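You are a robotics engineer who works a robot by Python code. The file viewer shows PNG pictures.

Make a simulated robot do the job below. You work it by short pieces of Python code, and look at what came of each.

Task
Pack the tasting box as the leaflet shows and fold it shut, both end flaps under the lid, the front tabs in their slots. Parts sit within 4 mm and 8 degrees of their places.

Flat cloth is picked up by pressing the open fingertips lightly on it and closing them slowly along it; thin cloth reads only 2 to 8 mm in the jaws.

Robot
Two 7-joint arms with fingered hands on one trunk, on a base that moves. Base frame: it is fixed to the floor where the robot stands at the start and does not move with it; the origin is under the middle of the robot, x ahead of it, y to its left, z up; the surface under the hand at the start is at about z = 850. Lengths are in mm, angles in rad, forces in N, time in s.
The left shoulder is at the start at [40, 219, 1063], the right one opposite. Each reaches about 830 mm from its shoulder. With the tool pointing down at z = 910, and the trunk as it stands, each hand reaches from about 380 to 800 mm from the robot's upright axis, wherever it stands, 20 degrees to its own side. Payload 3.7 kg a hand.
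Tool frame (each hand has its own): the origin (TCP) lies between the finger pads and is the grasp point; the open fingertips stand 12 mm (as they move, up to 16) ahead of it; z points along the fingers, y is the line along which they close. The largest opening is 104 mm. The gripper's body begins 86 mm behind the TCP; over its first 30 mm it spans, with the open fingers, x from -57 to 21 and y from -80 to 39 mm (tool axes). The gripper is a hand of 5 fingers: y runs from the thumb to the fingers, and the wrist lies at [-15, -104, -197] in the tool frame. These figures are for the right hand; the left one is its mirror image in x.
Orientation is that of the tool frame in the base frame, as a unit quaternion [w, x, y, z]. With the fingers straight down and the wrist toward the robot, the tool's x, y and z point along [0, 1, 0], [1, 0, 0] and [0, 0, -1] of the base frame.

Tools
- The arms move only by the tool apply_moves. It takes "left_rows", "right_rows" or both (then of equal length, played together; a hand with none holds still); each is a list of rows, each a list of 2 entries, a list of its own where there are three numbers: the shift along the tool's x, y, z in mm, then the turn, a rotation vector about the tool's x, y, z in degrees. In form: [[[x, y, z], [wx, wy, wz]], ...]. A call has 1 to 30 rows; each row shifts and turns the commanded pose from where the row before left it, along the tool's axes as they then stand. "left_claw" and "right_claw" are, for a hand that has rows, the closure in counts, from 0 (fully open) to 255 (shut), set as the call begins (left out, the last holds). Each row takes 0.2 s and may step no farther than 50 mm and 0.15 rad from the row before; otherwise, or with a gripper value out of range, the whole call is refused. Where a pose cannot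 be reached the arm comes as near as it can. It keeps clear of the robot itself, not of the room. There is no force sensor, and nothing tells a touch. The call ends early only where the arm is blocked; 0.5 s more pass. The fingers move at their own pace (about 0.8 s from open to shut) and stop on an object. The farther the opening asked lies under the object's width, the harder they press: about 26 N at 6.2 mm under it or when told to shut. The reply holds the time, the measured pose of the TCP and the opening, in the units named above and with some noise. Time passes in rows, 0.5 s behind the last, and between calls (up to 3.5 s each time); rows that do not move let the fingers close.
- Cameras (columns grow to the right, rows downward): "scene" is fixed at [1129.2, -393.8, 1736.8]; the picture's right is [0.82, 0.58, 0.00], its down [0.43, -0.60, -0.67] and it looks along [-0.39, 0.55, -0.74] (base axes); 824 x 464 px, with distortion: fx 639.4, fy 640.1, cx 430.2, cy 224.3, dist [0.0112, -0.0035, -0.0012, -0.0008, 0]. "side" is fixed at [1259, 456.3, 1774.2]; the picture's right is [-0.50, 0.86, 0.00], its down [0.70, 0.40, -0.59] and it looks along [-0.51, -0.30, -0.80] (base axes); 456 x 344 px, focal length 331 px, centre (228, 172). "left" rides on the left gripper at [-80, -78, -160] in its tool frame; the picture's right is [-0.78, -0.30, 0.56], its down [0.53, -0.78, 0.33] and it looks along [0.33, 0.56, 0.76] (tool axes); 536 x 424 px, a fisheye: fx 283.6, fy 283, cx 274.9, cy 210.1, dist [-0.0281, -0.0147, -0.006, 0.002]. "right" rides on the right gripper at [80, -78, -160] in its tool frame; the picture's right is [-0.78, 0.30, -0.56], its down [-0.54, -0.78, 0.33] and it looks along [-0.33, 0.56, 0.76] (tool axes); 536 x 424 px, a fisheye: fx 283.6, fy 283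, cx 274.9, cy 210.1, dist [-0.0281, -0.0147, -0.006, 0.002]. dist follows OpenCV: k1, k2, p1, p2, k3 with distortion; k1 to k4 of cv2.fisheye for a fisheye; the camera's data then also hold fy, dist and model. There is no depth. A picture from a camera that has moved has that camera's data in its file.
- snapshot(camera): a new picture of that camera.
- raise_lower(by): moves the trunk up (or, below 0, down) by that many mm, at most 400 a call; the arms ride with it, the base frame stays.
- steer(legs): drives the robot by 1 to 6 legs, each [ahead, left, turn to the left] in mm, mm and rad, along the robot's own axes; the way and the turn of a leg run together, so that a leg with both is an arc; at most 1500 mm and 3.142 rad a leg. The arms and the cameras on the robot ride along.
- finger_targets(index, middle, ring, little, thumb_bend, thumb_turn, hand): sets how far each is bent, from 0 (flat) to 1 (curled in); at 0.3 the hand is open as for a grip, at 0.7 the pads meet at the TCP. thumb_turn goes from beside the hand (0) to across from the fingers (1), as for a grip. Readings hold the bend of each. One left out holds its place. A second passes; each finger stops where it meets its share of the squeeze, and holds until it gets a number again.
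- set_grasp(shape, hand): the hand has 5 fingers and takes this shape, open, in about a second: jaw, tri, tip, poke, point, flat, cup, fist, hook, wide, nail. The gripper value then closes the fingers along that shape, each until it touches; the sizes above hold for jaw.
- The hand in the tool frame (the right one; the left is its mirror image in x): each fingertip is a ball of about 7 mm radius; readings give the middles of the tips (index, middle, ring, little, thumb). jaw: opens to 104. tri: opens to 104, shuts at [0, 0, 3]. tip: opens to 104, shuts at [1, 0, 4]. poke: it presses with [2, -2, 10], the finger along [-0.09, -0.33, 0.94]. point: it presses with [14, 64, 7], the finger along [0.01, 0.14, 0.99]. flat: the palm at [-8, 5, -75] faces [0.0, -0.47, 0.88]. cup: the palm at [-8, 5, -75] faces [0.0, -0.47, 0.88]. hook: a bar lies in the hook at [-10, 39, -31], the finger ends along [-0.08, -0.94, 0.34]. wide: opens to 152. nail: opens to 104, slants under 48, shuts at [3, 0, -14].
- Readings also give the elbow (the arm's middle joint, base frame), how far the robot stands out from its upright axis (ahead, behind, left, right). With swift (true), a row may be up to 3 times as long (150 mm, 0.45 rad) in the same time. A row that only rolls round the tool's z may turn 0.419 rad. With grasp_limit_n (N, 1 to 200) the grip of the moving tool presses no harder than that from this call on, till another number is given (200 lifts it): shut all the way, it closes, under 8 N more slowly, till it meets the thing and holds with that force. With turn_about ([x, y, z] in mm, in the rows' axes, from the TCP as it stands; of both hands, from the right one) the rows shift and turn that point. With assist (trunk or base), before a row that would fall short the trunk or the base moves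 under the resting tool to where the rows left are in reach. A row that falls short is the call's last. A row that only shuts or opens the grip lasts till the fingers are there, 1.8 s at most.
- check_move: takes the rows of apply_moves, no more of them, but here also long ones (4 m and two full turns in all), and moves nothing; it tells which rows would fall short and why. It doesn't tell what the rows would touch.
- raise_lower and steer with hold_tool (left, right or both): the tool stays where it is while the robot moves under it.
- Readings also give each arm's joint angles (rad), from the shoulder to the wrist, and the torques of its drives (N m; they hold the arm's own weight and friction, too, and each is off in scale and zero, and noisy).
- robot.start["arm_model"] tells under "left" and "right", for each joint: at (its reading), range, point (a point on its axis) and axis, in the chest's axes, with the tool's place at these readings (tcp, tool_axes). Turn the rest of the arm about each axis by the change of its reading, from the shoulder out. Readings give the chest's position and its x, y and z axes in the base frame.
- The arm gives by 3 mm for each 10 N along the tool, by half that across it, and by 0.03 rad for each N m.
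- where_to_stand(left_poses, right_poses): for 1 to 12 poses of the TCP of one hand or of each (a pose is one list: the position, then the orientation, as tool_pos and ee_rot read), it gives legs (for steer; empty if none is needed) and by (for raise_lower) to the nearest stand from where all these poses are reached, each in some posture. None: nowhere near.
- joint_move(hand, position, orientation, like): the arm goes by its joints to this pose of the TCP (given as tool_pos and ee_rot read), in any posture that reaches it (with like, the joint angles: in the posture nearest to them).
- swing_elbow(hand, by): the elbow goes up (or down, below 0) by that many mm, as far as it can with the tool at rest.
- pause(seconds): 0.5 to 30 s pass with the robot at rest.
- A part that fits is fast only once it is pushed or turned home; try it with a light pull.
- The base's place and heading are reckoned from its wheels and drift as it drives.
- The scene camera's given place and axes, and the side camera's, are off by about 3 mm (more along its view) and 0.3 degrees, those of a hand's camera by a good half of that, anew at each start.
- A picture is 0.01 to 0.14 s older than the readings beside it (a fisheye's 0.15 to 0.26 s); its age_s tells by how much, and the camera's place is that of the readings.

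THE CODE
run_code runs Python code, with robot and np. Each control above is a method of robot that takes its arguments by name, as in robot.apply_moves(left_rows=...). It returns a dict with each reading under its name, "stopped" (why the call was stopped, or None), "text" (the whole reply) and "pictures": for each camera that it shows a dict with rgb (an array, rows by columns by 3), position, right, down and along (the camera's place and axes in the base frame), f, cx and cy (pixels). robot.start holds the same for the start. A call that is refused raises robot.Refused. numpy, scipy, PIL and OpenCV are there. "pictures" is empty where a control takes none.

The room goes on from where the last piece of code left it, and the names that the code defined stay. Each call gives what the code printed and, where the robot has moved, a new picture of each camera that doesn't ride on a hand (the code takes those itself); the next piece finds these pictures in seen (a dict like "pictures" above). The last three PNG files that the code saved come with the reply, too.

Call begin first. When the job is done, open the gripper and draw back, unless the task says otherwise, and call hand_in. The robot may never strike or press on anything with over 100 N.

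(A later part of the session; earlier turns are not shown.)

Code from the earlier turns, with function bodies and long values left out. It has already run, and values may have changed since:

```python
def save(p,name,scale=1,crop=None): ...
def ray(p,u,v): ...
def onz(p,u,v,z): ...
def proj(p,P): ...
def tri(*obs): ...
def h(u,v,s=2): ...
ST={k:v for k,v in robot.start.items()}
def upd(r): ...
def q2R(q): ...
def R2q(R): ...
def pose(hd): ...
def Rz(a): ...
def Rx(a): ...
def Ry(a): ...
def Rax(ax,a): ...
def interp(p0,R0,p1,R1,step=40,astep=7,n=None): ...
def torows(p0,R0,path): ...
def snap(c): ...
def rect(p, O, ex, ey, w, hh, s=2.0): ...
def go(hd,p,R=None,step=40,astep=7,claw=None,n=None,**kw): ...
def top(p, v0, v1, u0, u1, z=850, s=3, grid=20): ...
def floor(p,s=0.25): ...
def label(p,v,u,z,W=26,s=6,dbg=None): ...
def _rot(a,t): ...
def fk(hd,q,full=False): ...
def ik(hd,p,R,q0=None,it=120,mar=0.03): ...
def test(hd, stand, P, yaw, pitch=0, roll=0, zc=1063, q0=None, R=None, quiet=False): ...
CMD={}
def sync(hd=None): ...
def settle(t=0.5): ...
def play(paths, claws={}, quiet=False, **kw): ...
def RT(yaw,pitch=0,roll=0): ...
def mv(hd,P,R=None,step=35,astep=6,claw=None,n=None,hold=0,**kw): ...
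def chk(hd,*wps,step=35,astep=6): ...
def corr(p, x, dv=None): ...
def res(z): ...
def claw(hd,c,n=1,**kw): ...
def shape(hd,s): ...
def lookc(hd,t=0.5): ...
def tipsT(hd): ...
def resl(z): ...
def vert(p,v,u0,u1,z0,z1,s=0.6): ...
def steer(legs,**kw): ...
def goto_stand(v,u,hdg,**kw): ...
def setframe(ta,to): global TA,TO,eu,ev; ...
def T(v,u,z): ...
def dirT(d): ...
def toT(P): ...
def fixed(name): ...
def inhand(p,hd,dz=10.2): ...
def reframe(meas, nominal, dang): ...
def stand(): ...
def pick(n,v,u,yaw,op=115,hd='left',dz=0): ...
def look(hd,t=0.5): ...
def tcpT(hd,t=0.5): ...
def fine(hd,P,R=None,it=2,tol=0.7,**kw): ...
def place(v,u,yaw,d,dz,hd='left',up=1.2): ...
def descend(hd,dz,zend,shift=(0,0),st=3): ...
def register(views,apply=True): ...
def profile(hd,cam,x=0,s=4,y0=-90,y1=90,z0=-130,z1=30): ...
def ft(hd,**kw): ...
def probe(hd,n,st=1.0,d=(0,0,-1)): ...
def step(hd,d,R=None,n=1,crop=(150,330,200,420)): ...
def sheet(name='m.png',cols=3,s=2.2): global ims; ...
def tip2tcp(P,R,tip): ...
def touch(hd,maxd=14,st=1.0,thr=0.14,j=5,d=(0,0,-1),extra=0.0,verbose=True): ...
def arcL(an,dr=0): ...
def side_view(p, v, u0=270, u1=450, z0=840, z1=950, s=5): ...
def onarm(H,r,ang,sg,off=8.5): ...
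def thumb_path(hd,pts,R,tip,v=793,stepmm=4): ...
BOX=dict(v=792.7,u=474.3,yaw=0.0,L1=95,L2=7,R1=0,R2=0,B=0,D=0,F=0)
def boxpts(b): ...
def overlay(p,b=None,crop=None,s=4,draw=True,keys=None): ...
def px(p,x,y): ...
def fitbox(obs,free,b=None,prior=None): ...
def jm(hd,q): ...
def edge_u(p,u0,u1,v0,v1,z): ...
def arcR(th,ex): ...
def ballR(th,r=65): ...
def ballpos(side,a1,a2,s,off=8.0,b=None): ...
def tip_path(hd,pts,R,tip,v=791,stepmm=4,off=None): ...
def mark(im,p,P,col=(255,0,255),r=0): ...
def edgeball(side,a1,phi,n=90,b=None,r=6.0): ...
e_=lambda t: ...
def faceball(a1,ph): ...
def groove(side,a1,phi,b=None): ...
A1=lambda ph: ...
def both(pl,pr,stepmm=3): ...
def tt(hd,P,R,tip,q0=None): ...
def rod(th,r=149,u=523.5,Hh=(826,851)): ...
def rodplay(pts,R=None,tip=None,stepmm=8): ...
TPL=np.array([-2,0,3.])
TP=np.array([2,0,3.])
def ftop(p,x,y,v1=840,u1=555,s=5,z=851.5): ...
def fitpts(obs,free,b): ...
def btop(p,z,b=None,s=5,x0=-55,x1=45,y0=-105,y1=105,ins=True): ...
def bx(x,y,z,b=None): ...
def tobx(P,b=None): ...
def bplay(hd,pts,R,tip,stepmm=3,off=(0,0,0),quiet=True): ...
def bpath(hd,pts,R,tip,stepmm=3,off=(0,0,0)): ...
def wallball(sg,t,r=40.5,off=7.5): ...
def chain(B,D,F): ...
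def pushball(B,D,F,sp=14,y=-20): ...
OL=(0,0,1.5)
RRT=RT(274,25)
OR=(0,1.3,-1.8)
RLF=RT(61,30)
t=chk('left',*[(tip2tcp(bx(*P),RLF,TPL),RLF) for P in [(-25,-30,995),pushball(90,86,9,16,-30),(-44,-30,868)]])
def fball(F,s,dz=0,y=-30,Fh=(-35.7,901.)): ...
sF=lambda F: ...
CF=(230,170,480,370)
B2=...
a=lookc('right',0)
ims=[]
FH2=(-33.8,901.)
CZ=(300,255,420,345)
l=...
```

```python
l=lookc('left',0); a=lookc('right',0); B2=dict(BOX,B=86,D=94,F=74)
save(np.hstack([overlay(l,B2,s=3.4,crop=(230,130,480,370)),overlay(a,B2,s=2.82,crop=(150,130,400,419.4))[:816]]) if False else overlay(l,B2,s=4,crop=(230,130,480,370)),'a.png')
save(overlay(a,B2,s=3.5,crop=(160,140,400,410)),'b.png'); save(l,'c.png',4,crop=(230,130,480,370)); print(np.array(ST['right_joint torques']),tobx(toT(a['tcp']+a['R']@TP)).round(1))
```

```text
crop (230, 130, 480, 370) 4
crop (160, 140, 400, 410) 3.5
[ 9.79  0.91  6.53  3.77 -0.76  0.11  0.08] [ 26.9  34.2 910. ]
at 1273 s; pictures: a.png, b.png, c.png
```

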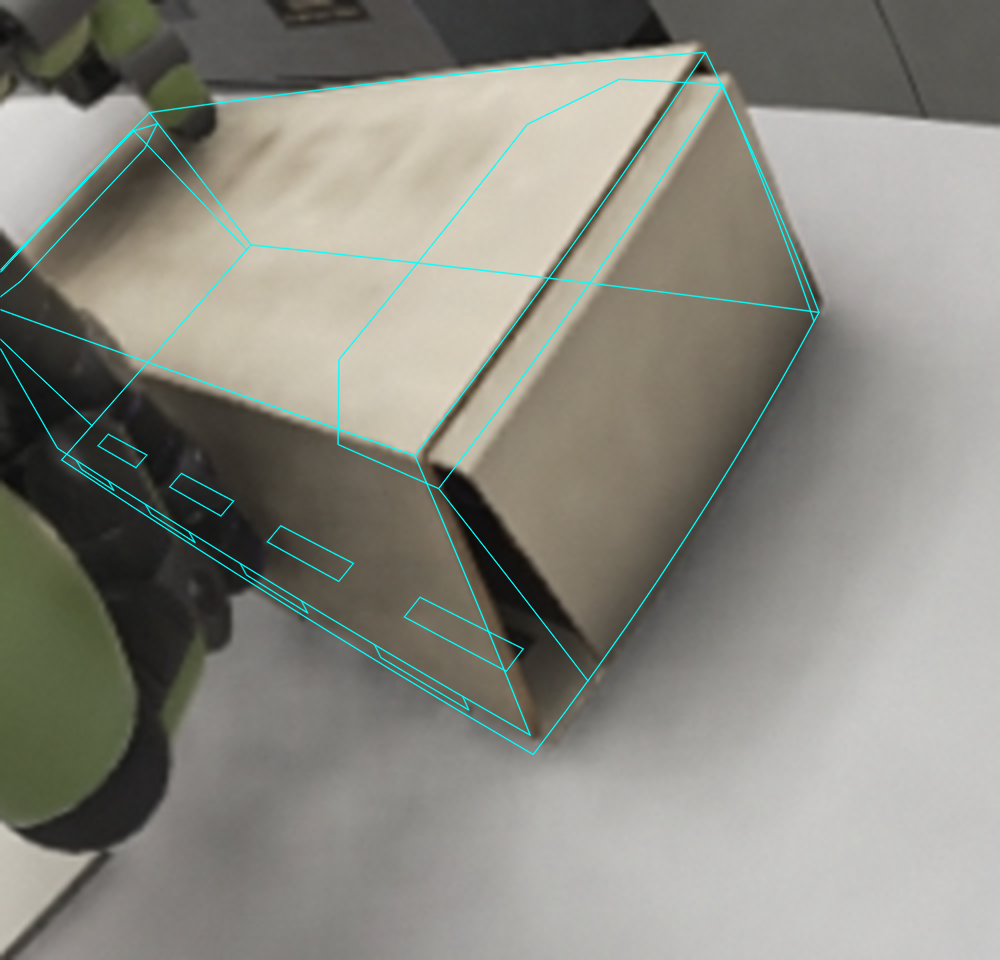

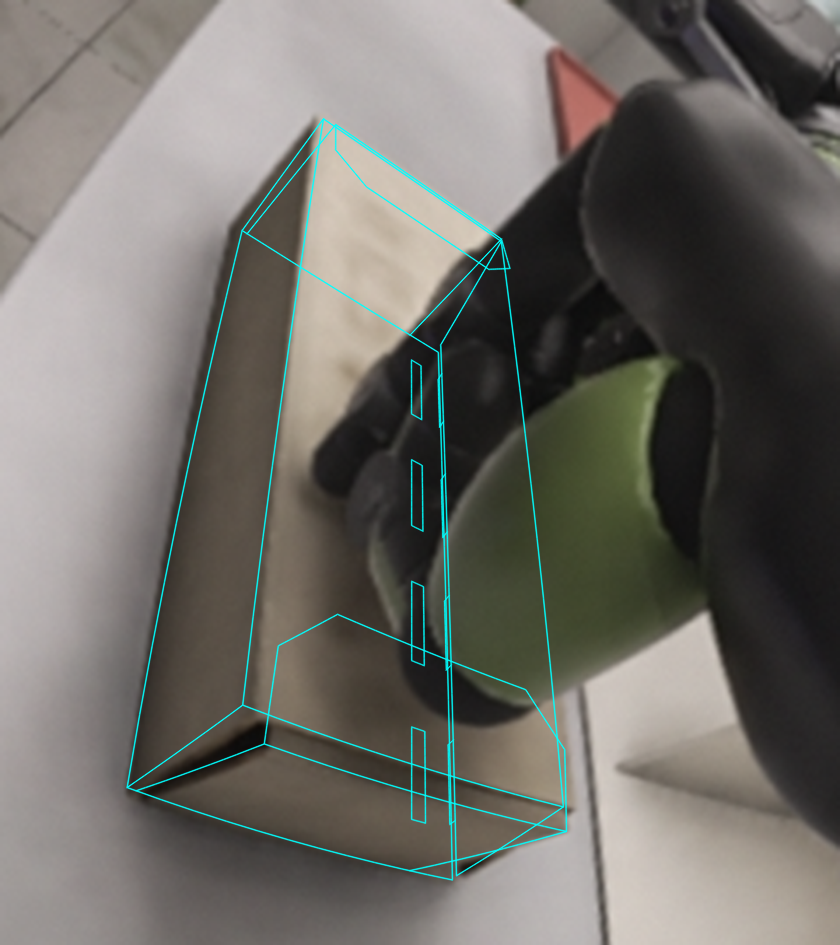

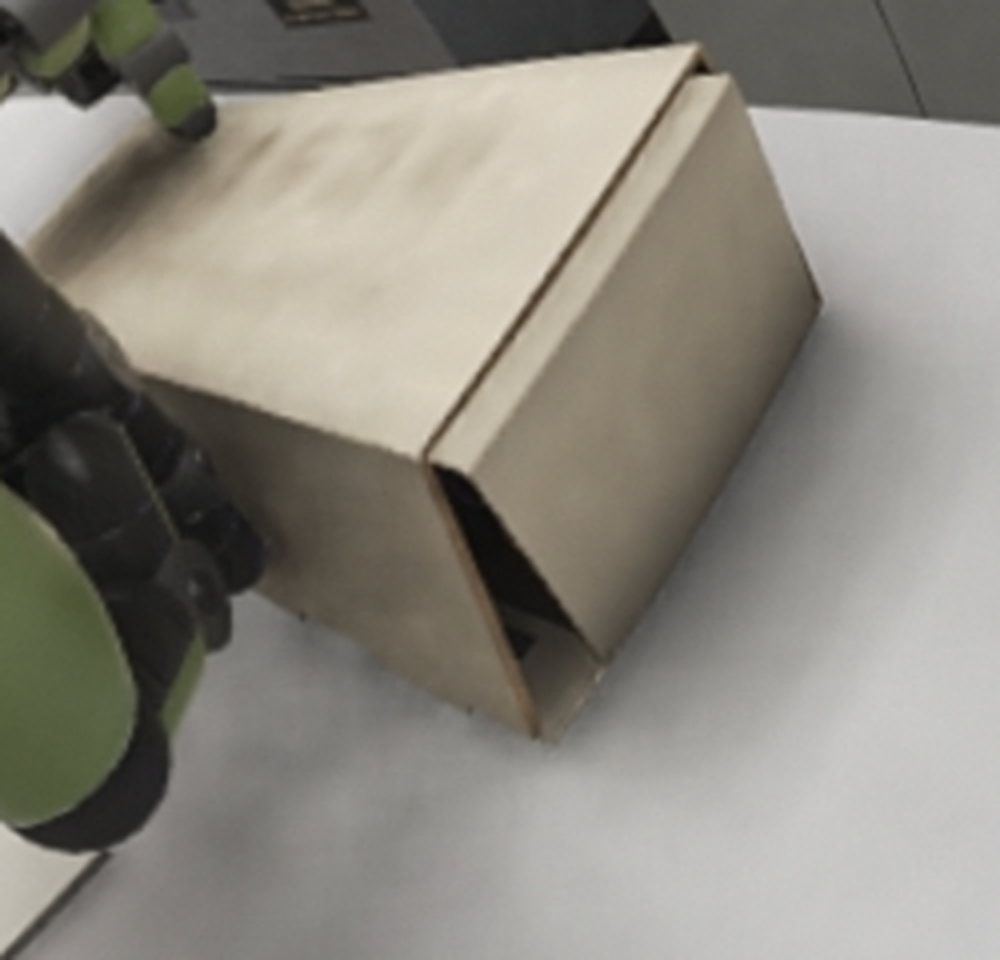

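```python
l['crop']=((230,130,480,370),4)
obs=[(l,'fL',553,743),(l,'bL',822,303),(l,'L0f',606,662),(l,'L1f',468,476),(l,'L1b',730,78),(l,'BL',698,45),(l,'DL',426,458),(l,'FL',535,735),(a,'bR',136,797),(a,'bL',232,228),(a,'BR',258,718),(a,'BL',317,118),(a,'DR',572,810)]
B2=fitbox(obs,['v','u','yaw','L1','B','D','F'],B2); BOX.update(B2)
c=toT(CMD['right'][0])+[0,0,-2.0]; mv('right',c,step=1,quiet=True); settle(); print(np.array(ST['right_joint torques']))
P0=tobx(toT(CMD['left'][0])+dirT(RLF@TPL)-np.array(OL)); print(P0)
ims=[]; CZ=(300,255,420,345)
for dx,dz in [(1.2,0.6),(2.4,1.2),(3.6,1.6),(4.8,1.8)]:
    bplay('left',[P0+[dx,0,dz]],RLF,TPL,2,OL); l=lookc('left')
    print(tobx(toT(l['tcp']+l['R']@TPL)).round(1),np.array(ST['left_joint torques']))
    ims.append(l['rgb'][CZ[1]:CZ[3],CZ[0]:CZ[2]])
sheet(cols=2,s=6)
```

```text
{'v': 781.5, 'u': 447.3, 'yaw': 7.3, 'L1': 82.1, 'L2': 90, 'R1': 84.5, 'R2': 91, 'B': 87.8, 'D': 93.1, 'F': 72.1} res [-1.2 -0.5 -0.7 -1.  -1.3  1.1 -0.5 -0.6  0.8 -1.4  0.8  0.5  0.3 -1.   0.6  0.6 -0.3 -0.5  0.7 -0.   0.9  0.1  0.8  0.  -0.1 -0.4]
[ 8.45  0.87  5.39  2.77 -1.64  0.04  0.07]
[-46.45 -29.14 874.68]
[-44.5 -30.5 875.8] [14.89  0.59  5.85  2.15  1.37 -0.33  0.03]
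[-44.4 -30.7 876. ] [14.55  0.41  5.73  2.78  1.52 -0.52  0.08]
[-43.6 -31.1 875.5] [14.37  0.25  5.8   2.43  1.35 -0.24  0.1 ]
[-41.5 -29.8 877. ] [14.51  0.73  6.11  2.34  1.37 -0.11 -0.01]
at 1279 s; pictures: scene, side, m.png
```

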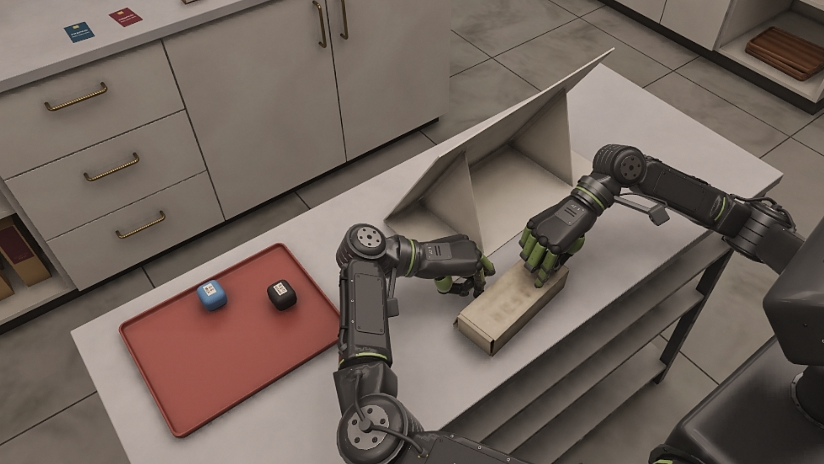

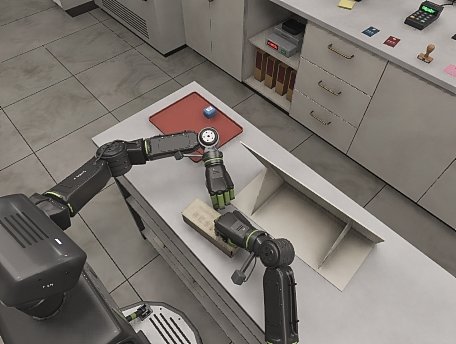

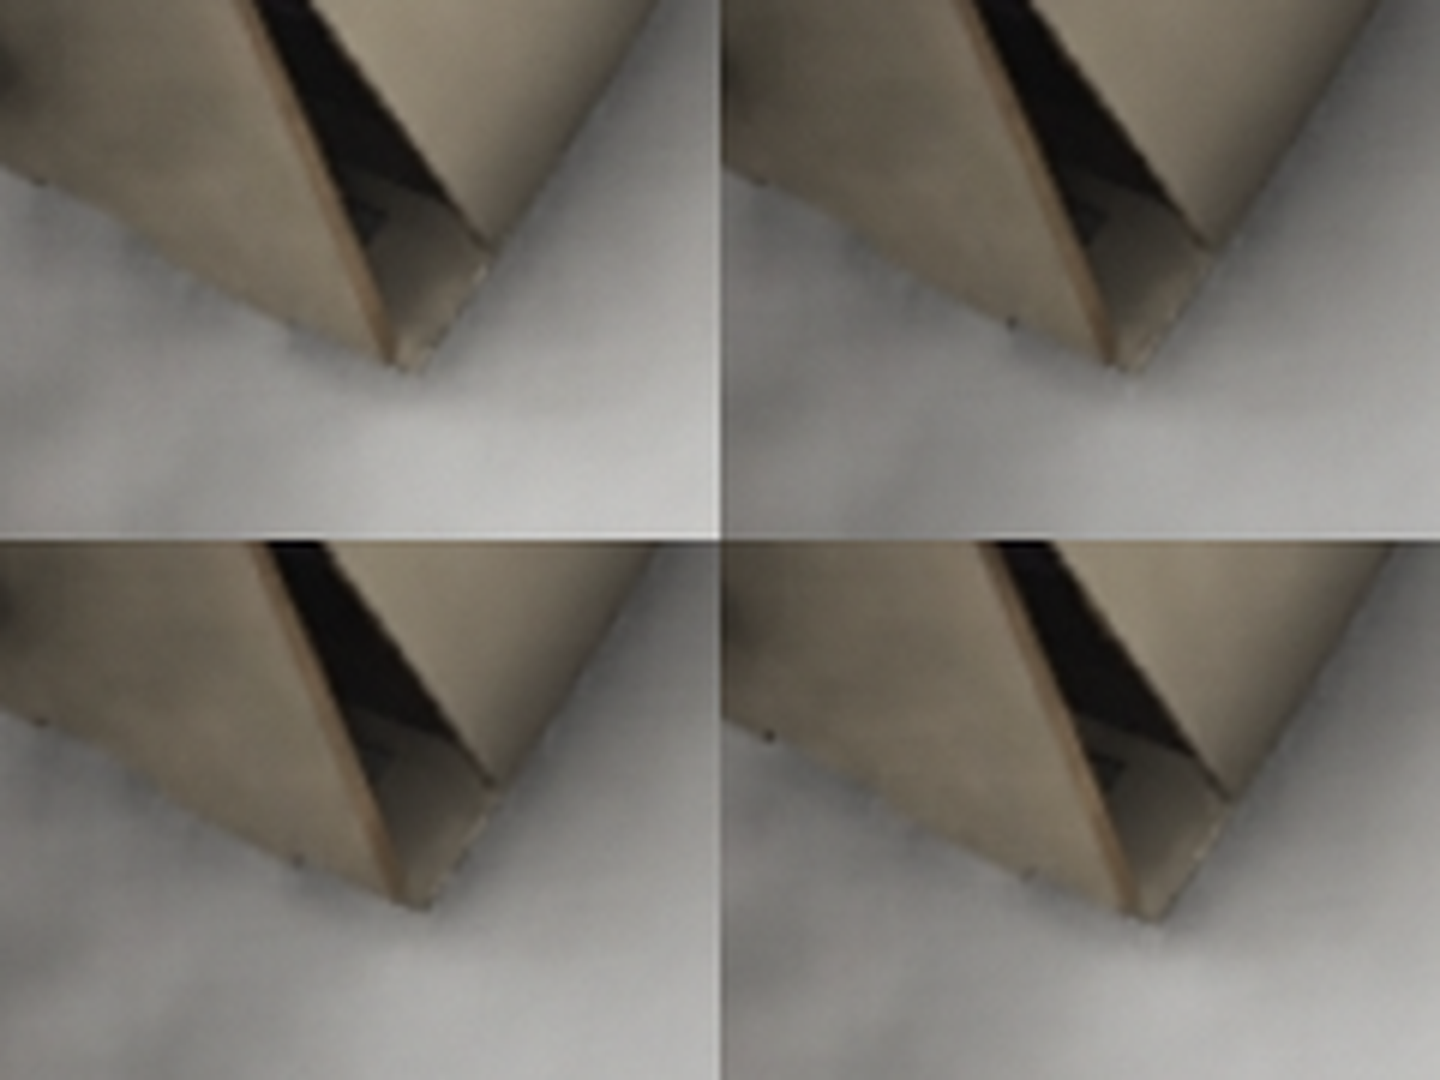

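```python
bplay('left',[(-48,-30,877),(-56,-30,879),(-66,-30,884),(-76,-30,893)],RLF,TPL,3,OL)
c=toT(CMD['right'][0])+[0,0,1.2]; mv('right',c,n=1,quiet=True)
RLF=RT(87,30)
bplay('left',[(-70,-40,925)],RT(70,30),TPL,12,OL); bplay('left',[(-10,-50,925),(-10,-50,914)],RLF,TPL,12,OL)
for z_ in (911,909,907.5,906.3):
    bplay('left',[(-10,-50,z_)],RLF,TPL,2,OL); l=lookc('left'); print(z_,tobx(toT(l['tcp']+l['R']@TPL)).round(1),np.array(ST['left_joint torques']))
c=toT(CMD['right'][0]); mv('right',c+[0,0,8],step=2,quiet=True); mv('right',c+[0,10,25],step=10,quiet=True)
RRT=RT(258,35); bplay('right',[(60,40,940)],RRT,TP,15,OR)
l=lookc('left'); a=lookc('right',0); B2=dict(BOX,yaw=8.3,B=88,D=92,F=47)
save(overlay(l,B2,s=4),'a.png'); save(overlay(a,B2,s=4),'b.png')
```

```text
911 [ -9.8 -51.6 908.6] [12.02  2.99  7.27  0.82  0.79  0.52 -0.06]
909 [ -7.9 -50.5 908. ] [11.86  3.01  7.29  0.83  0.82  0.5  -0.06]
907.5 [ -8.6 -50.  907.8] [11.52  2.51  6.74  0.79  0.72  0.45 -0.06]
906.3 [ -7.6 -50.7 905.8] [11.24  2.72  6.63  0.65  0.4   0.4  -0.09]
crop (234, 154, 416, 391) 4
crop (182, 185, 351, 402) 4
at 1295 s; pictures: scene, side, a.png, b.png
```

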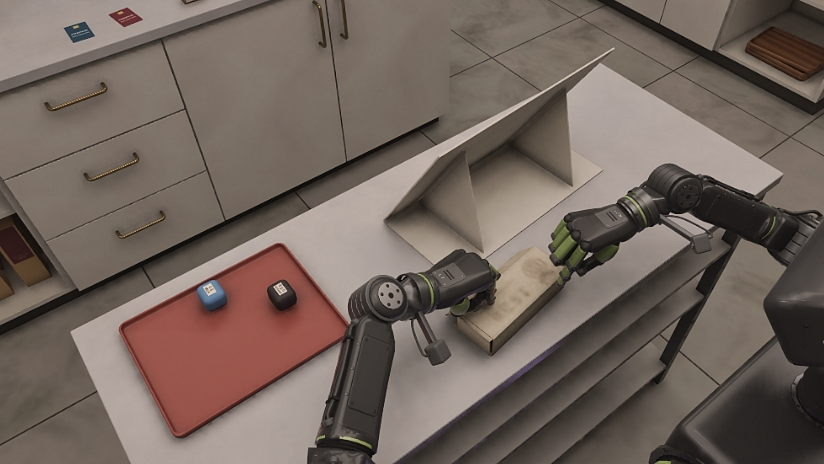

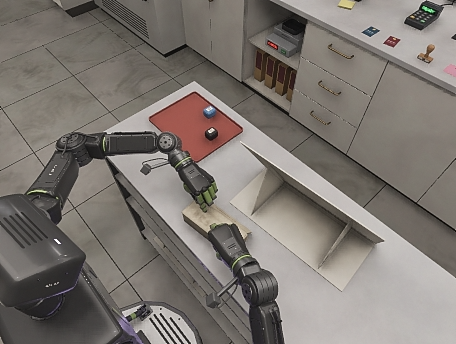

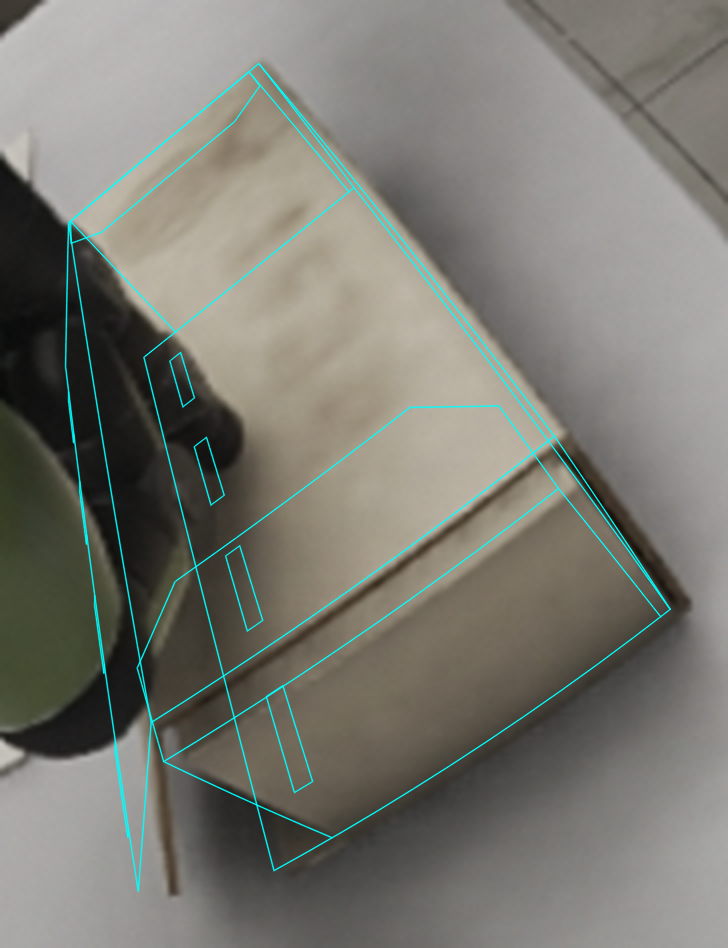

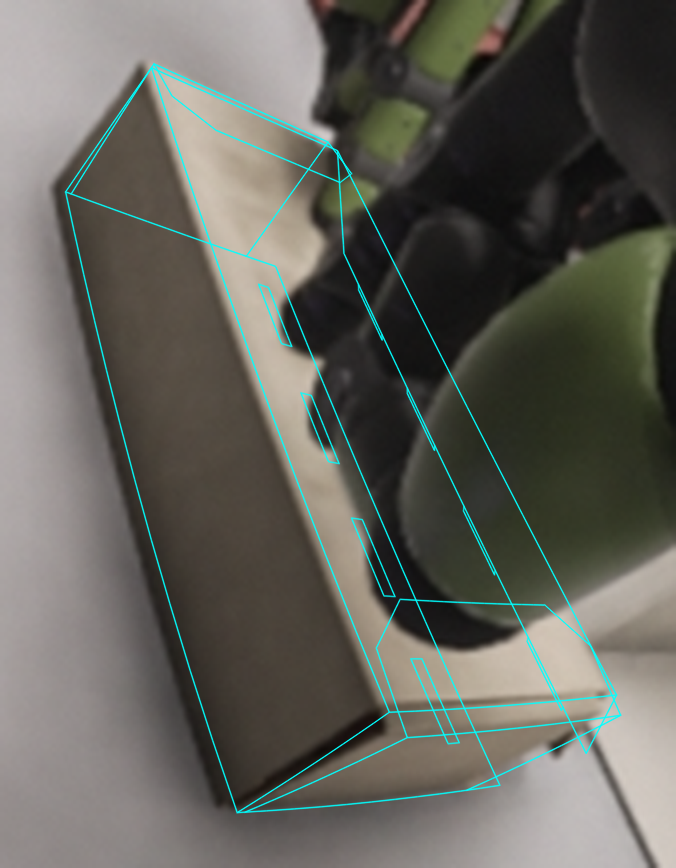

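```python
obs=[(l,'bL',690,605),(l,'fL',292,876),(l,'BL',570,433),(l,'DL',160,727),(l,'FL',174,893),(l,'BR',263,60),(a,'bL',52,187),(a,'BL',144,62),(a,'bR',219,804),(a,'BR',380,709),(a,'DR',608,690)]
print(l.get('crop'),a.get('crop'))
B3=fitbox(obs,['v','u','yaw','B','D','F'],B2)
l=lookc('left'); a=lookc('right')
save(overlay(l,B3,(234,154,416,391),4),'l.png'); save(overlay(a,B3,(182,185,351,402),4),'a.png')
save(l,'lf.png',2)
print(tobx(tipsT('left')[0],B3), ST['left_joint torques'] if 'left_joint torques' in ST else list(ST.keys()))
```

```text
((234, 154, 416, 391), 4) ((182, 185, 351, 402), 4)
{'v': 784.9, 'u': 445.9, 'yaw': 8.4, 'L1': 82.1, 'L2': 90, 'R1': 84.5, 'R2': 91, 'B': 89.8, 'D': 90.3, 'F': 52.5} res [ 0.1 -0.5 -0.4 -1.5 -0.2  0.4  0.5 -0.3 -0.  -0.   0.2  0.3  0.7 -0.8  0.2 -0.2  0.7  0.3 -0.2 -1.4  0.1 -0.4]
crop (234, 154, 416, 391) 4
crop (182, 185, 351, 402) 4
[-11.83 -47.22 907.92] [10.89, 2.77, 6.51, 1.02, 0.61, 0.46, -0.13]
at 1296 s; pictures: scene, side, l.png, a.png, lf.png
```

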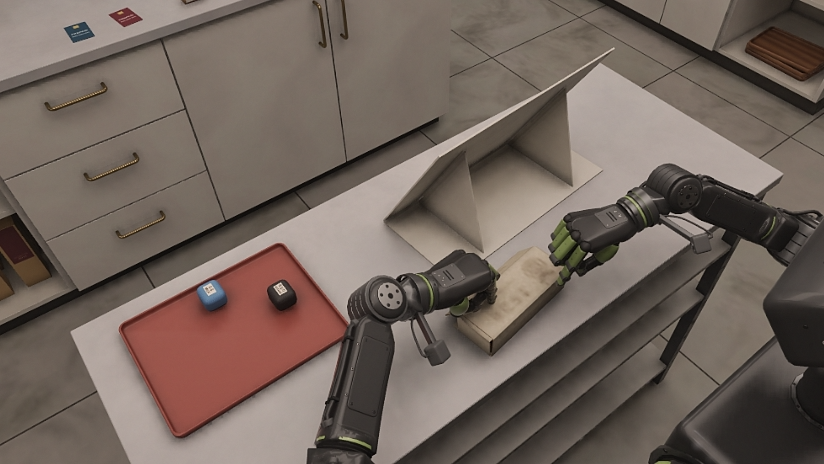

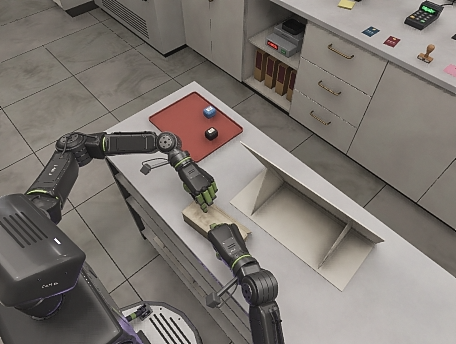

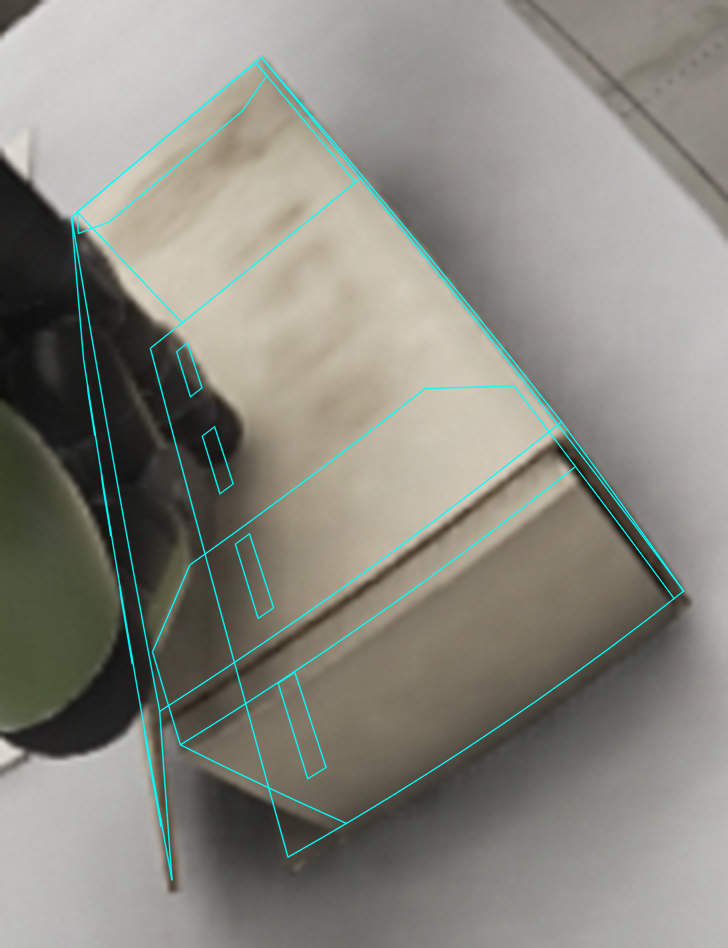

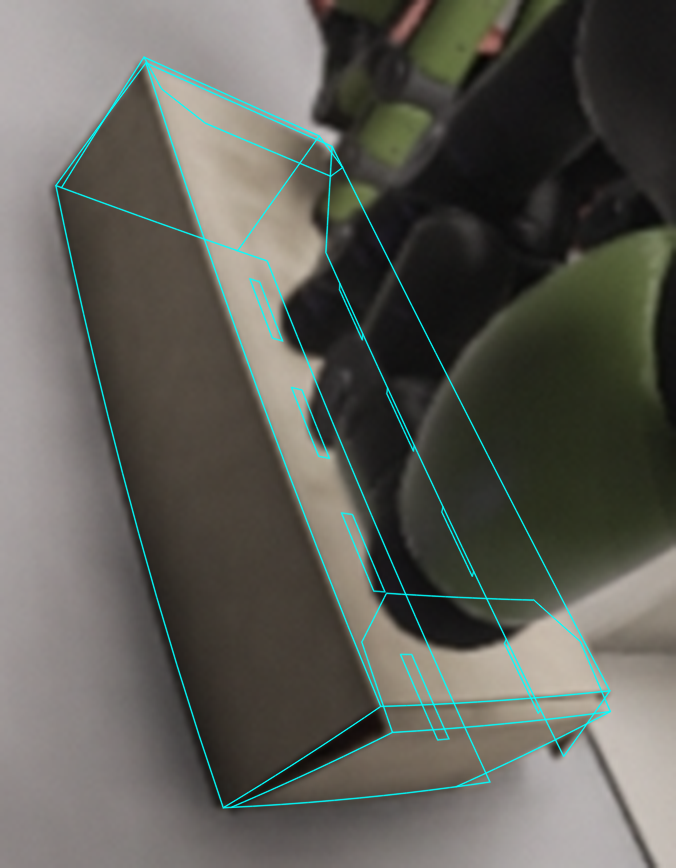

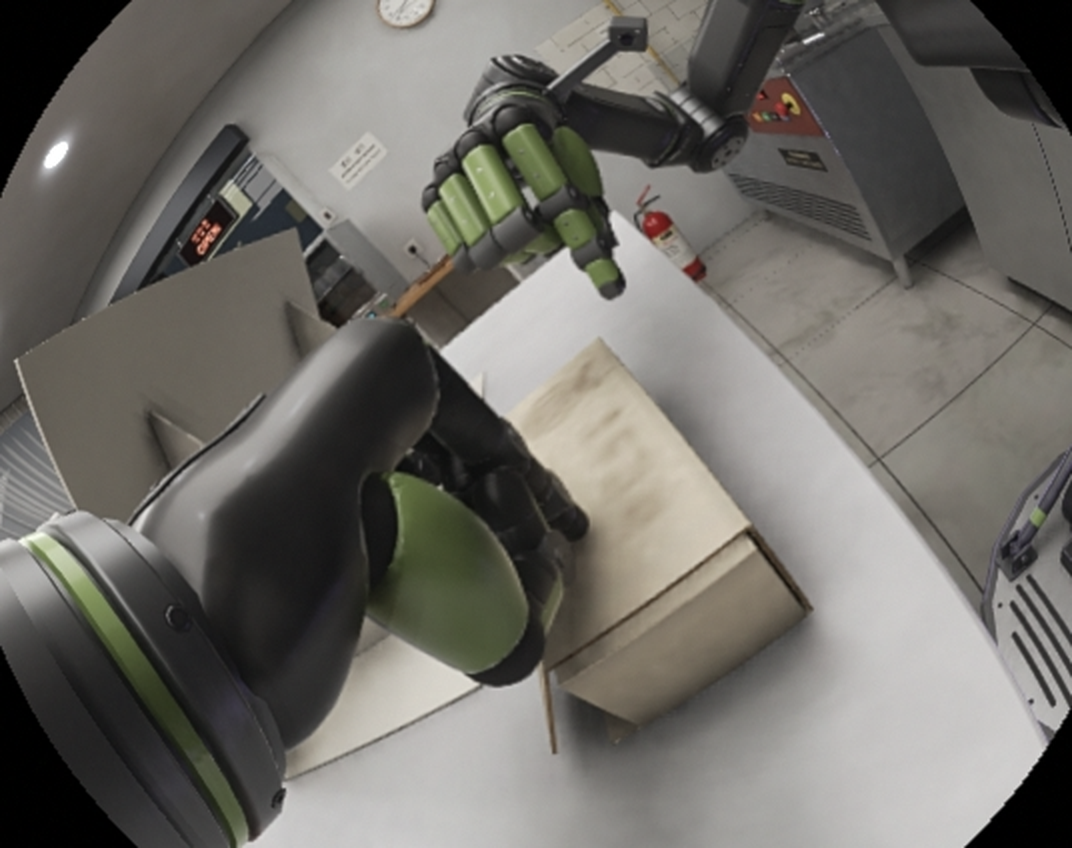

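```python
BOX=dict(B3)
print(OL,OR,TP,TPL)
bplay('right',[(37,8,930),(37,8,913)],RRT,TP,6,OR); settle(0.5)
def rep():
    for hd in('left','right'): print(hd,tobx(tipsT(hd)[0]).round(1),np.round(ST[hd+'_joint torques'],2),end=' | ')
    print()
rep()
a=lookc('right'); l=lookc('left')
im=overlay(a,BOX,None,4); mark(im,a,tipsT('right')[0],r=7); save(im,'a.png')
im=overlay(l,BOX,(234,120,416,391),4); mark(im,l,tipsT('right')[0],r=7); mark(im,l,tipsT('left')[0],r=7); save(im,'l.png')
```

```text
(0, 0, 1.5) (0, 1.3, -1.8) [2. 0. 3.] [-2.  0.  3.]
left [-10.7 -49.9 907.4] [10.85  3.12  6.1   0.61  0.35  0.15 -0.11] | right [ 35.    6.  909.2] [10.43 -0.33  9.34  6.16  0.44  1.01  0.26] | 
crop (180, 175, 378, 424) 4
crop (234, 120, 416, 391) 4
at 1300 s; pictures: scene, side, a.png, l.png
```

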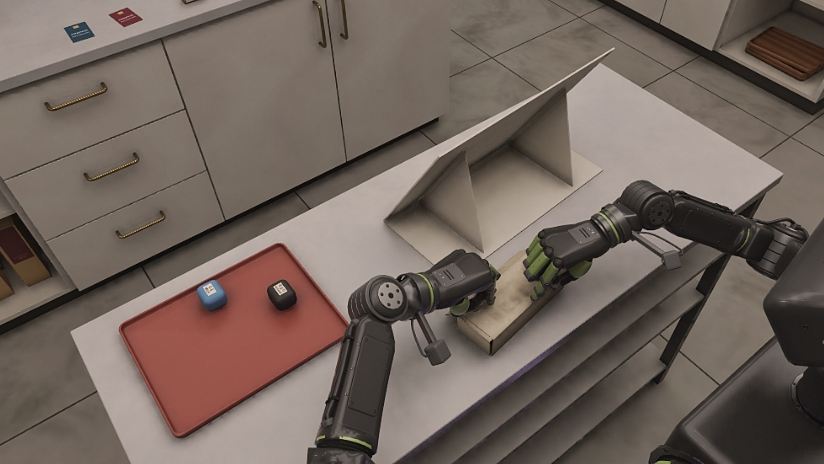

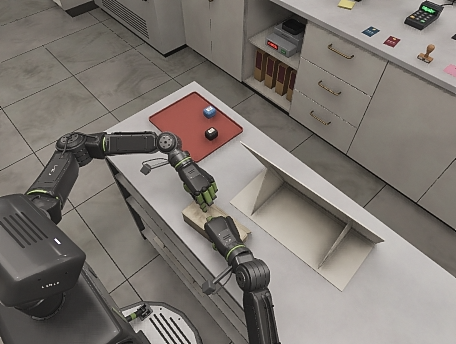

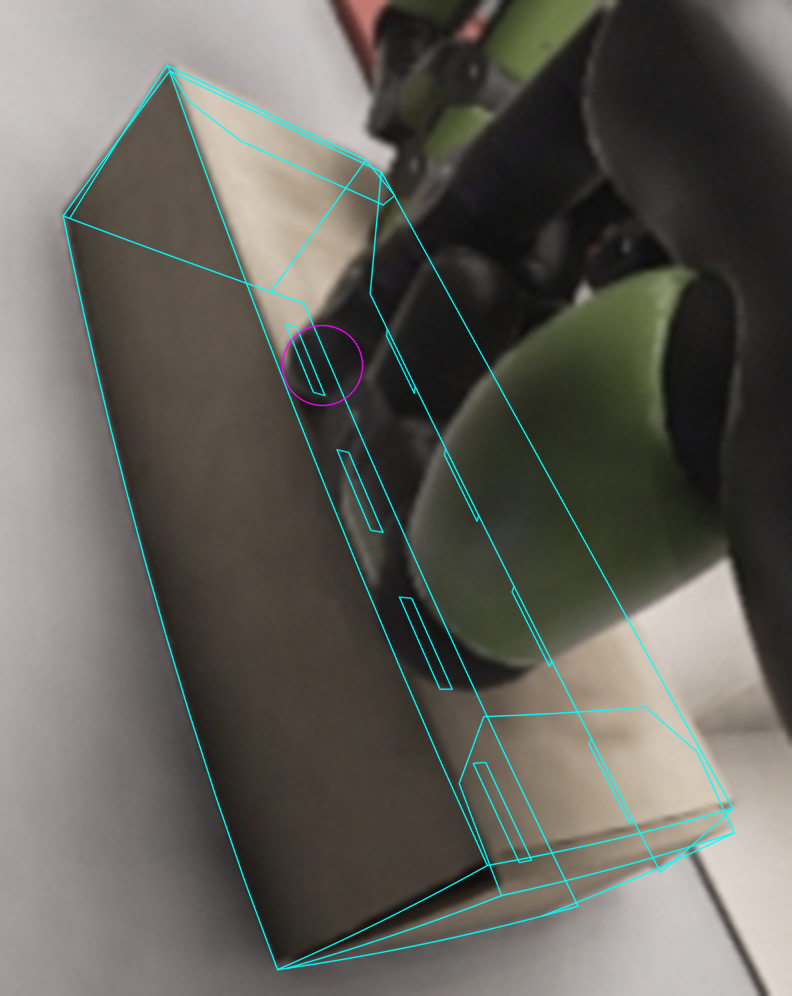

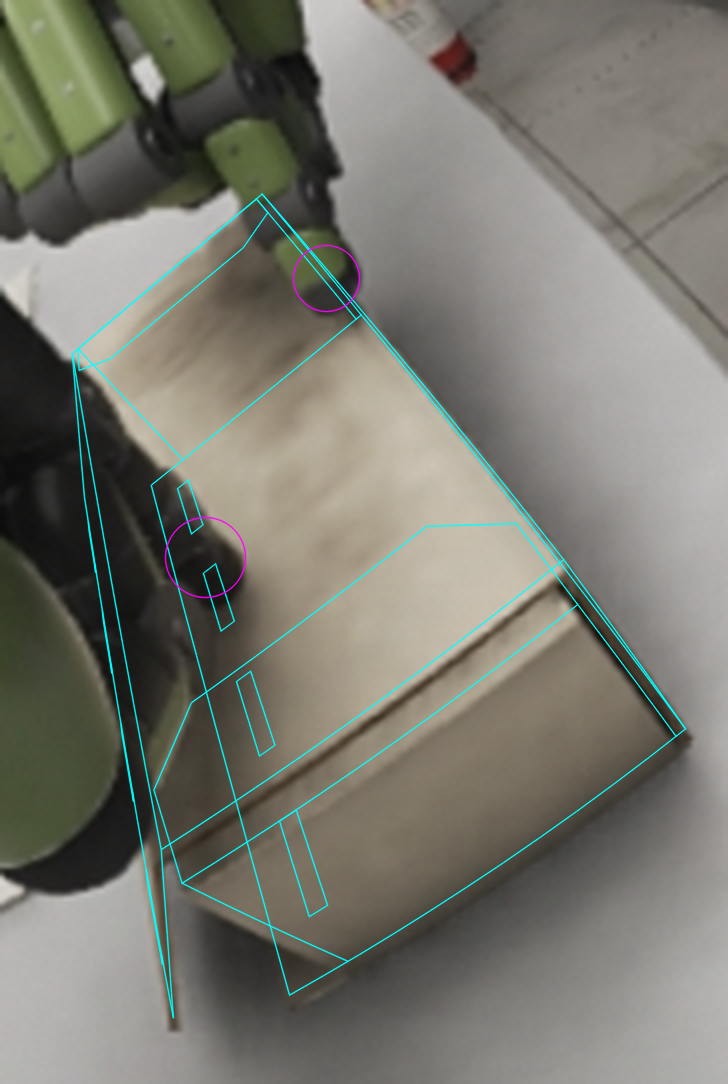

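```python
def avg(n=4):
    A={'left':[],'right':[]}; Q={'left':[],'right':[]}
    for i in range(n):
        settle(0.5)
        for hd in A: A[hd].append(tobx(tipsT(hd)[0])); Q[hd].append(ST[hd+'_joint torques'])
    for hd in A: print(hd,np.mean(A[hd],0).round(1),np.mean(Q[hd],0).round(2))
avg()
print('camR',tobx(toT(np.array(a['position']))).round(1),'camL',tobx(toT(np.array(l['position']))).round(1))
bplay('right',[(37,8,908)],RRT,TP,2,OR); avg(3)
bplay('right',[(37,8,905.5)],RRT,TP,1,OR); avg(3)
a=lookc('right'); l=lookc('left')
im=overlay(a,BOX,None,4); save(im,'a.png')
im=overlay(l,BOX,(234,120,416,391),4); save(im,'l.png')
```

```text
left [-11.5 -46.1 907.2] [11.09  2.68  6.49  0.87  0.57  0.43 -0.09]
right [ 35.    5.6 909.3] [9.81 0.36 9.67 5.8  0.46 1.03 0.33]
camR [ 160.5  124.8 1001.8] camL [  34.8 -209.7 1009.2]
left [-11.4 -43.4 907.5] [11.38  2.96  6.77  0.81  0.61  0.38 -0.07]
right [ 36.3   5.2 906.9] [8.42 0.67 7.5  5.23 0.06 0.52 0.23]
left [-13.1 -45.8 906.8] [11.29  2.72  6.67  0.8   0.65  0.34 -0.05]
right [ 33.5   3.2 906.7] [ 7.59  1.2   5.59  4.38 -0.36 -0.02  0.22]
crop (181, 172, 382, 424) 4
crop (234, 120, 416, 391) 4
at 1308 s; pictures: scene, side, a.png, l.png
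```

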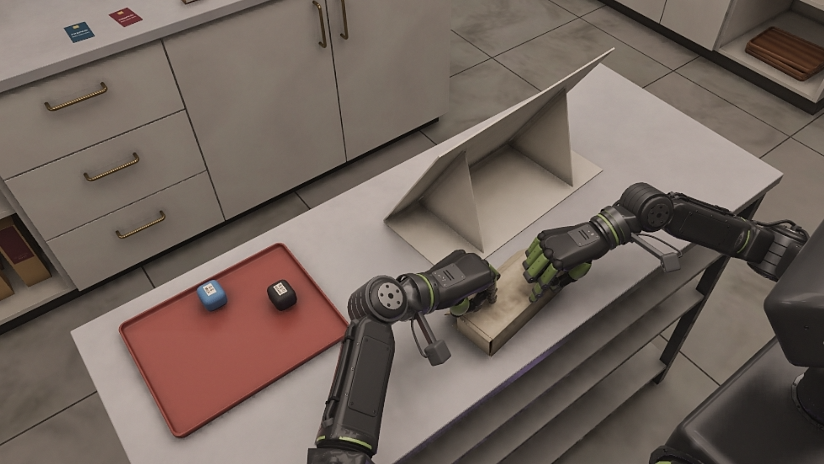

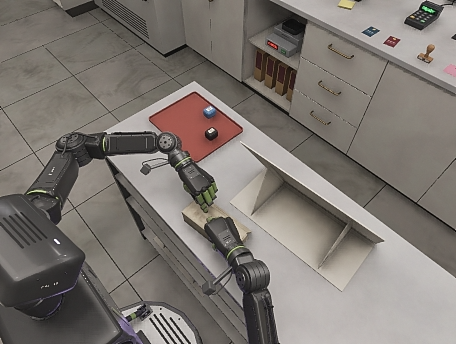

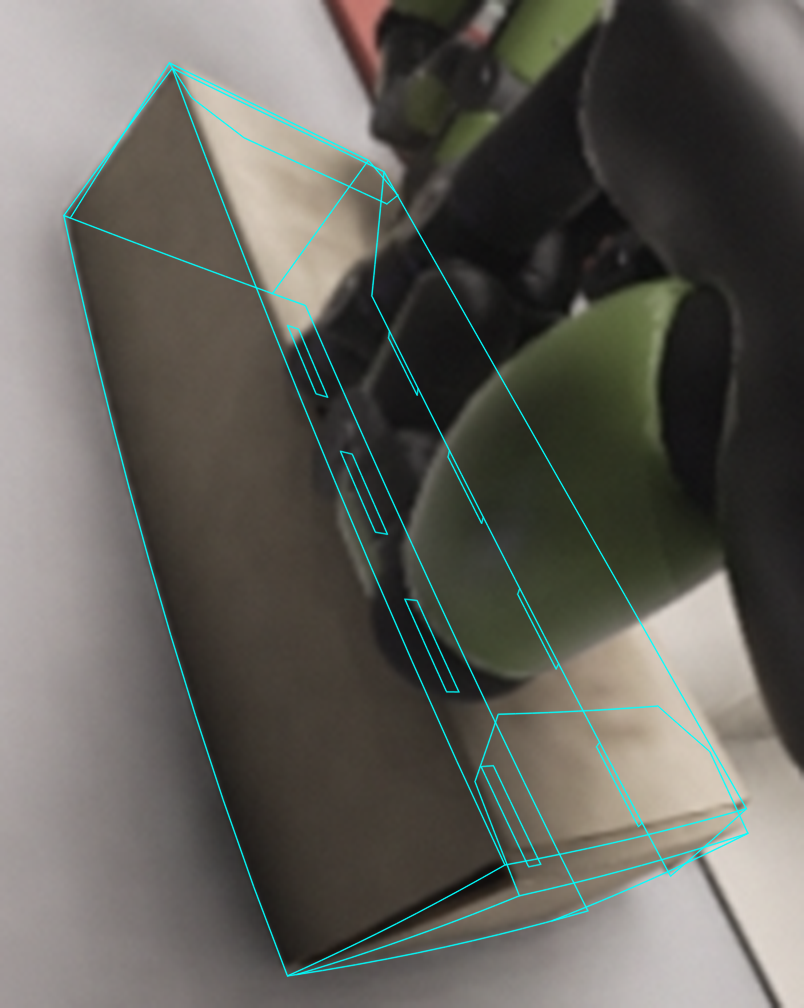

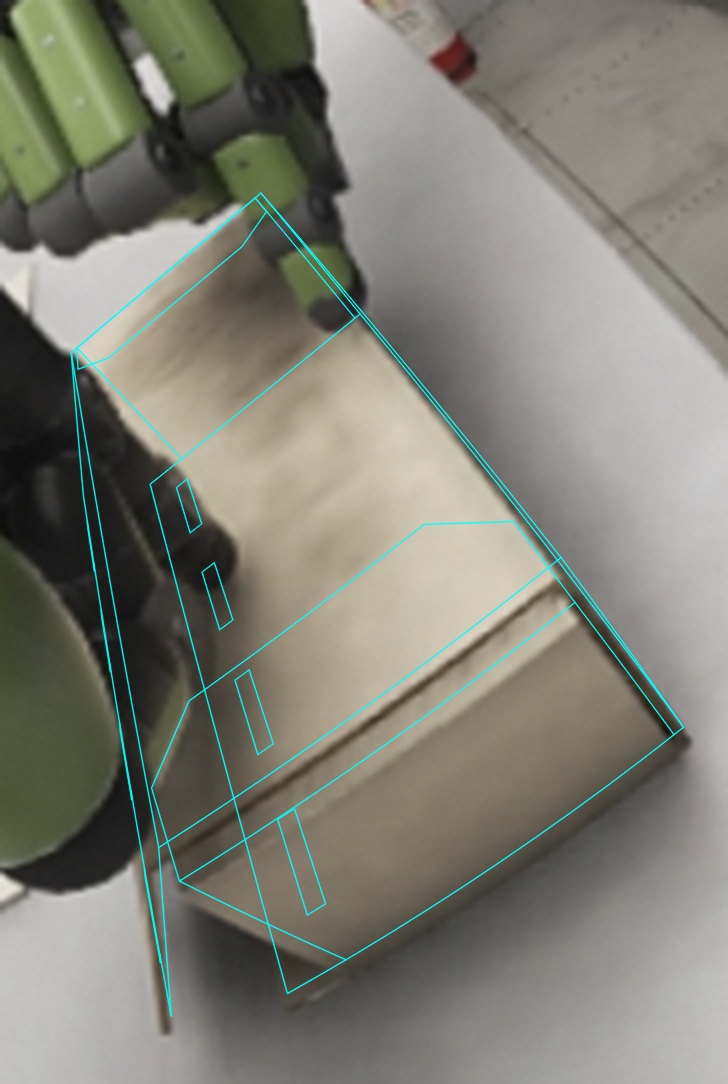

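```python
bplay('left',[(-12,-47,915),(-14,-47,930)],RLF,TPL,2.5,OL); avg(3)
a=lookc('right'); l=lookc('left')
Bc=dict(BOX,B=91.5,D=88.5)
im=overlay(a,Bc,None,3); save(im,'a.png')
im=overlay(l,Bc,(214,120,416,411),4); save(im,'l.png')
```

```text
left [-13.  -48.  928.8] [11.76  2.61  7.27  0.74  0.78  0.56 -0.09]
right [ 36.2   4.4 906.4] [ 7.49  1.81  6.01  3.97 -0.5  -0.05  0.16]
crop (181, 172, 383, 424) 3
crop (214, 120, 416, 411) 4
at 1314 s; pictures: scene, side, a.png, l.png
```

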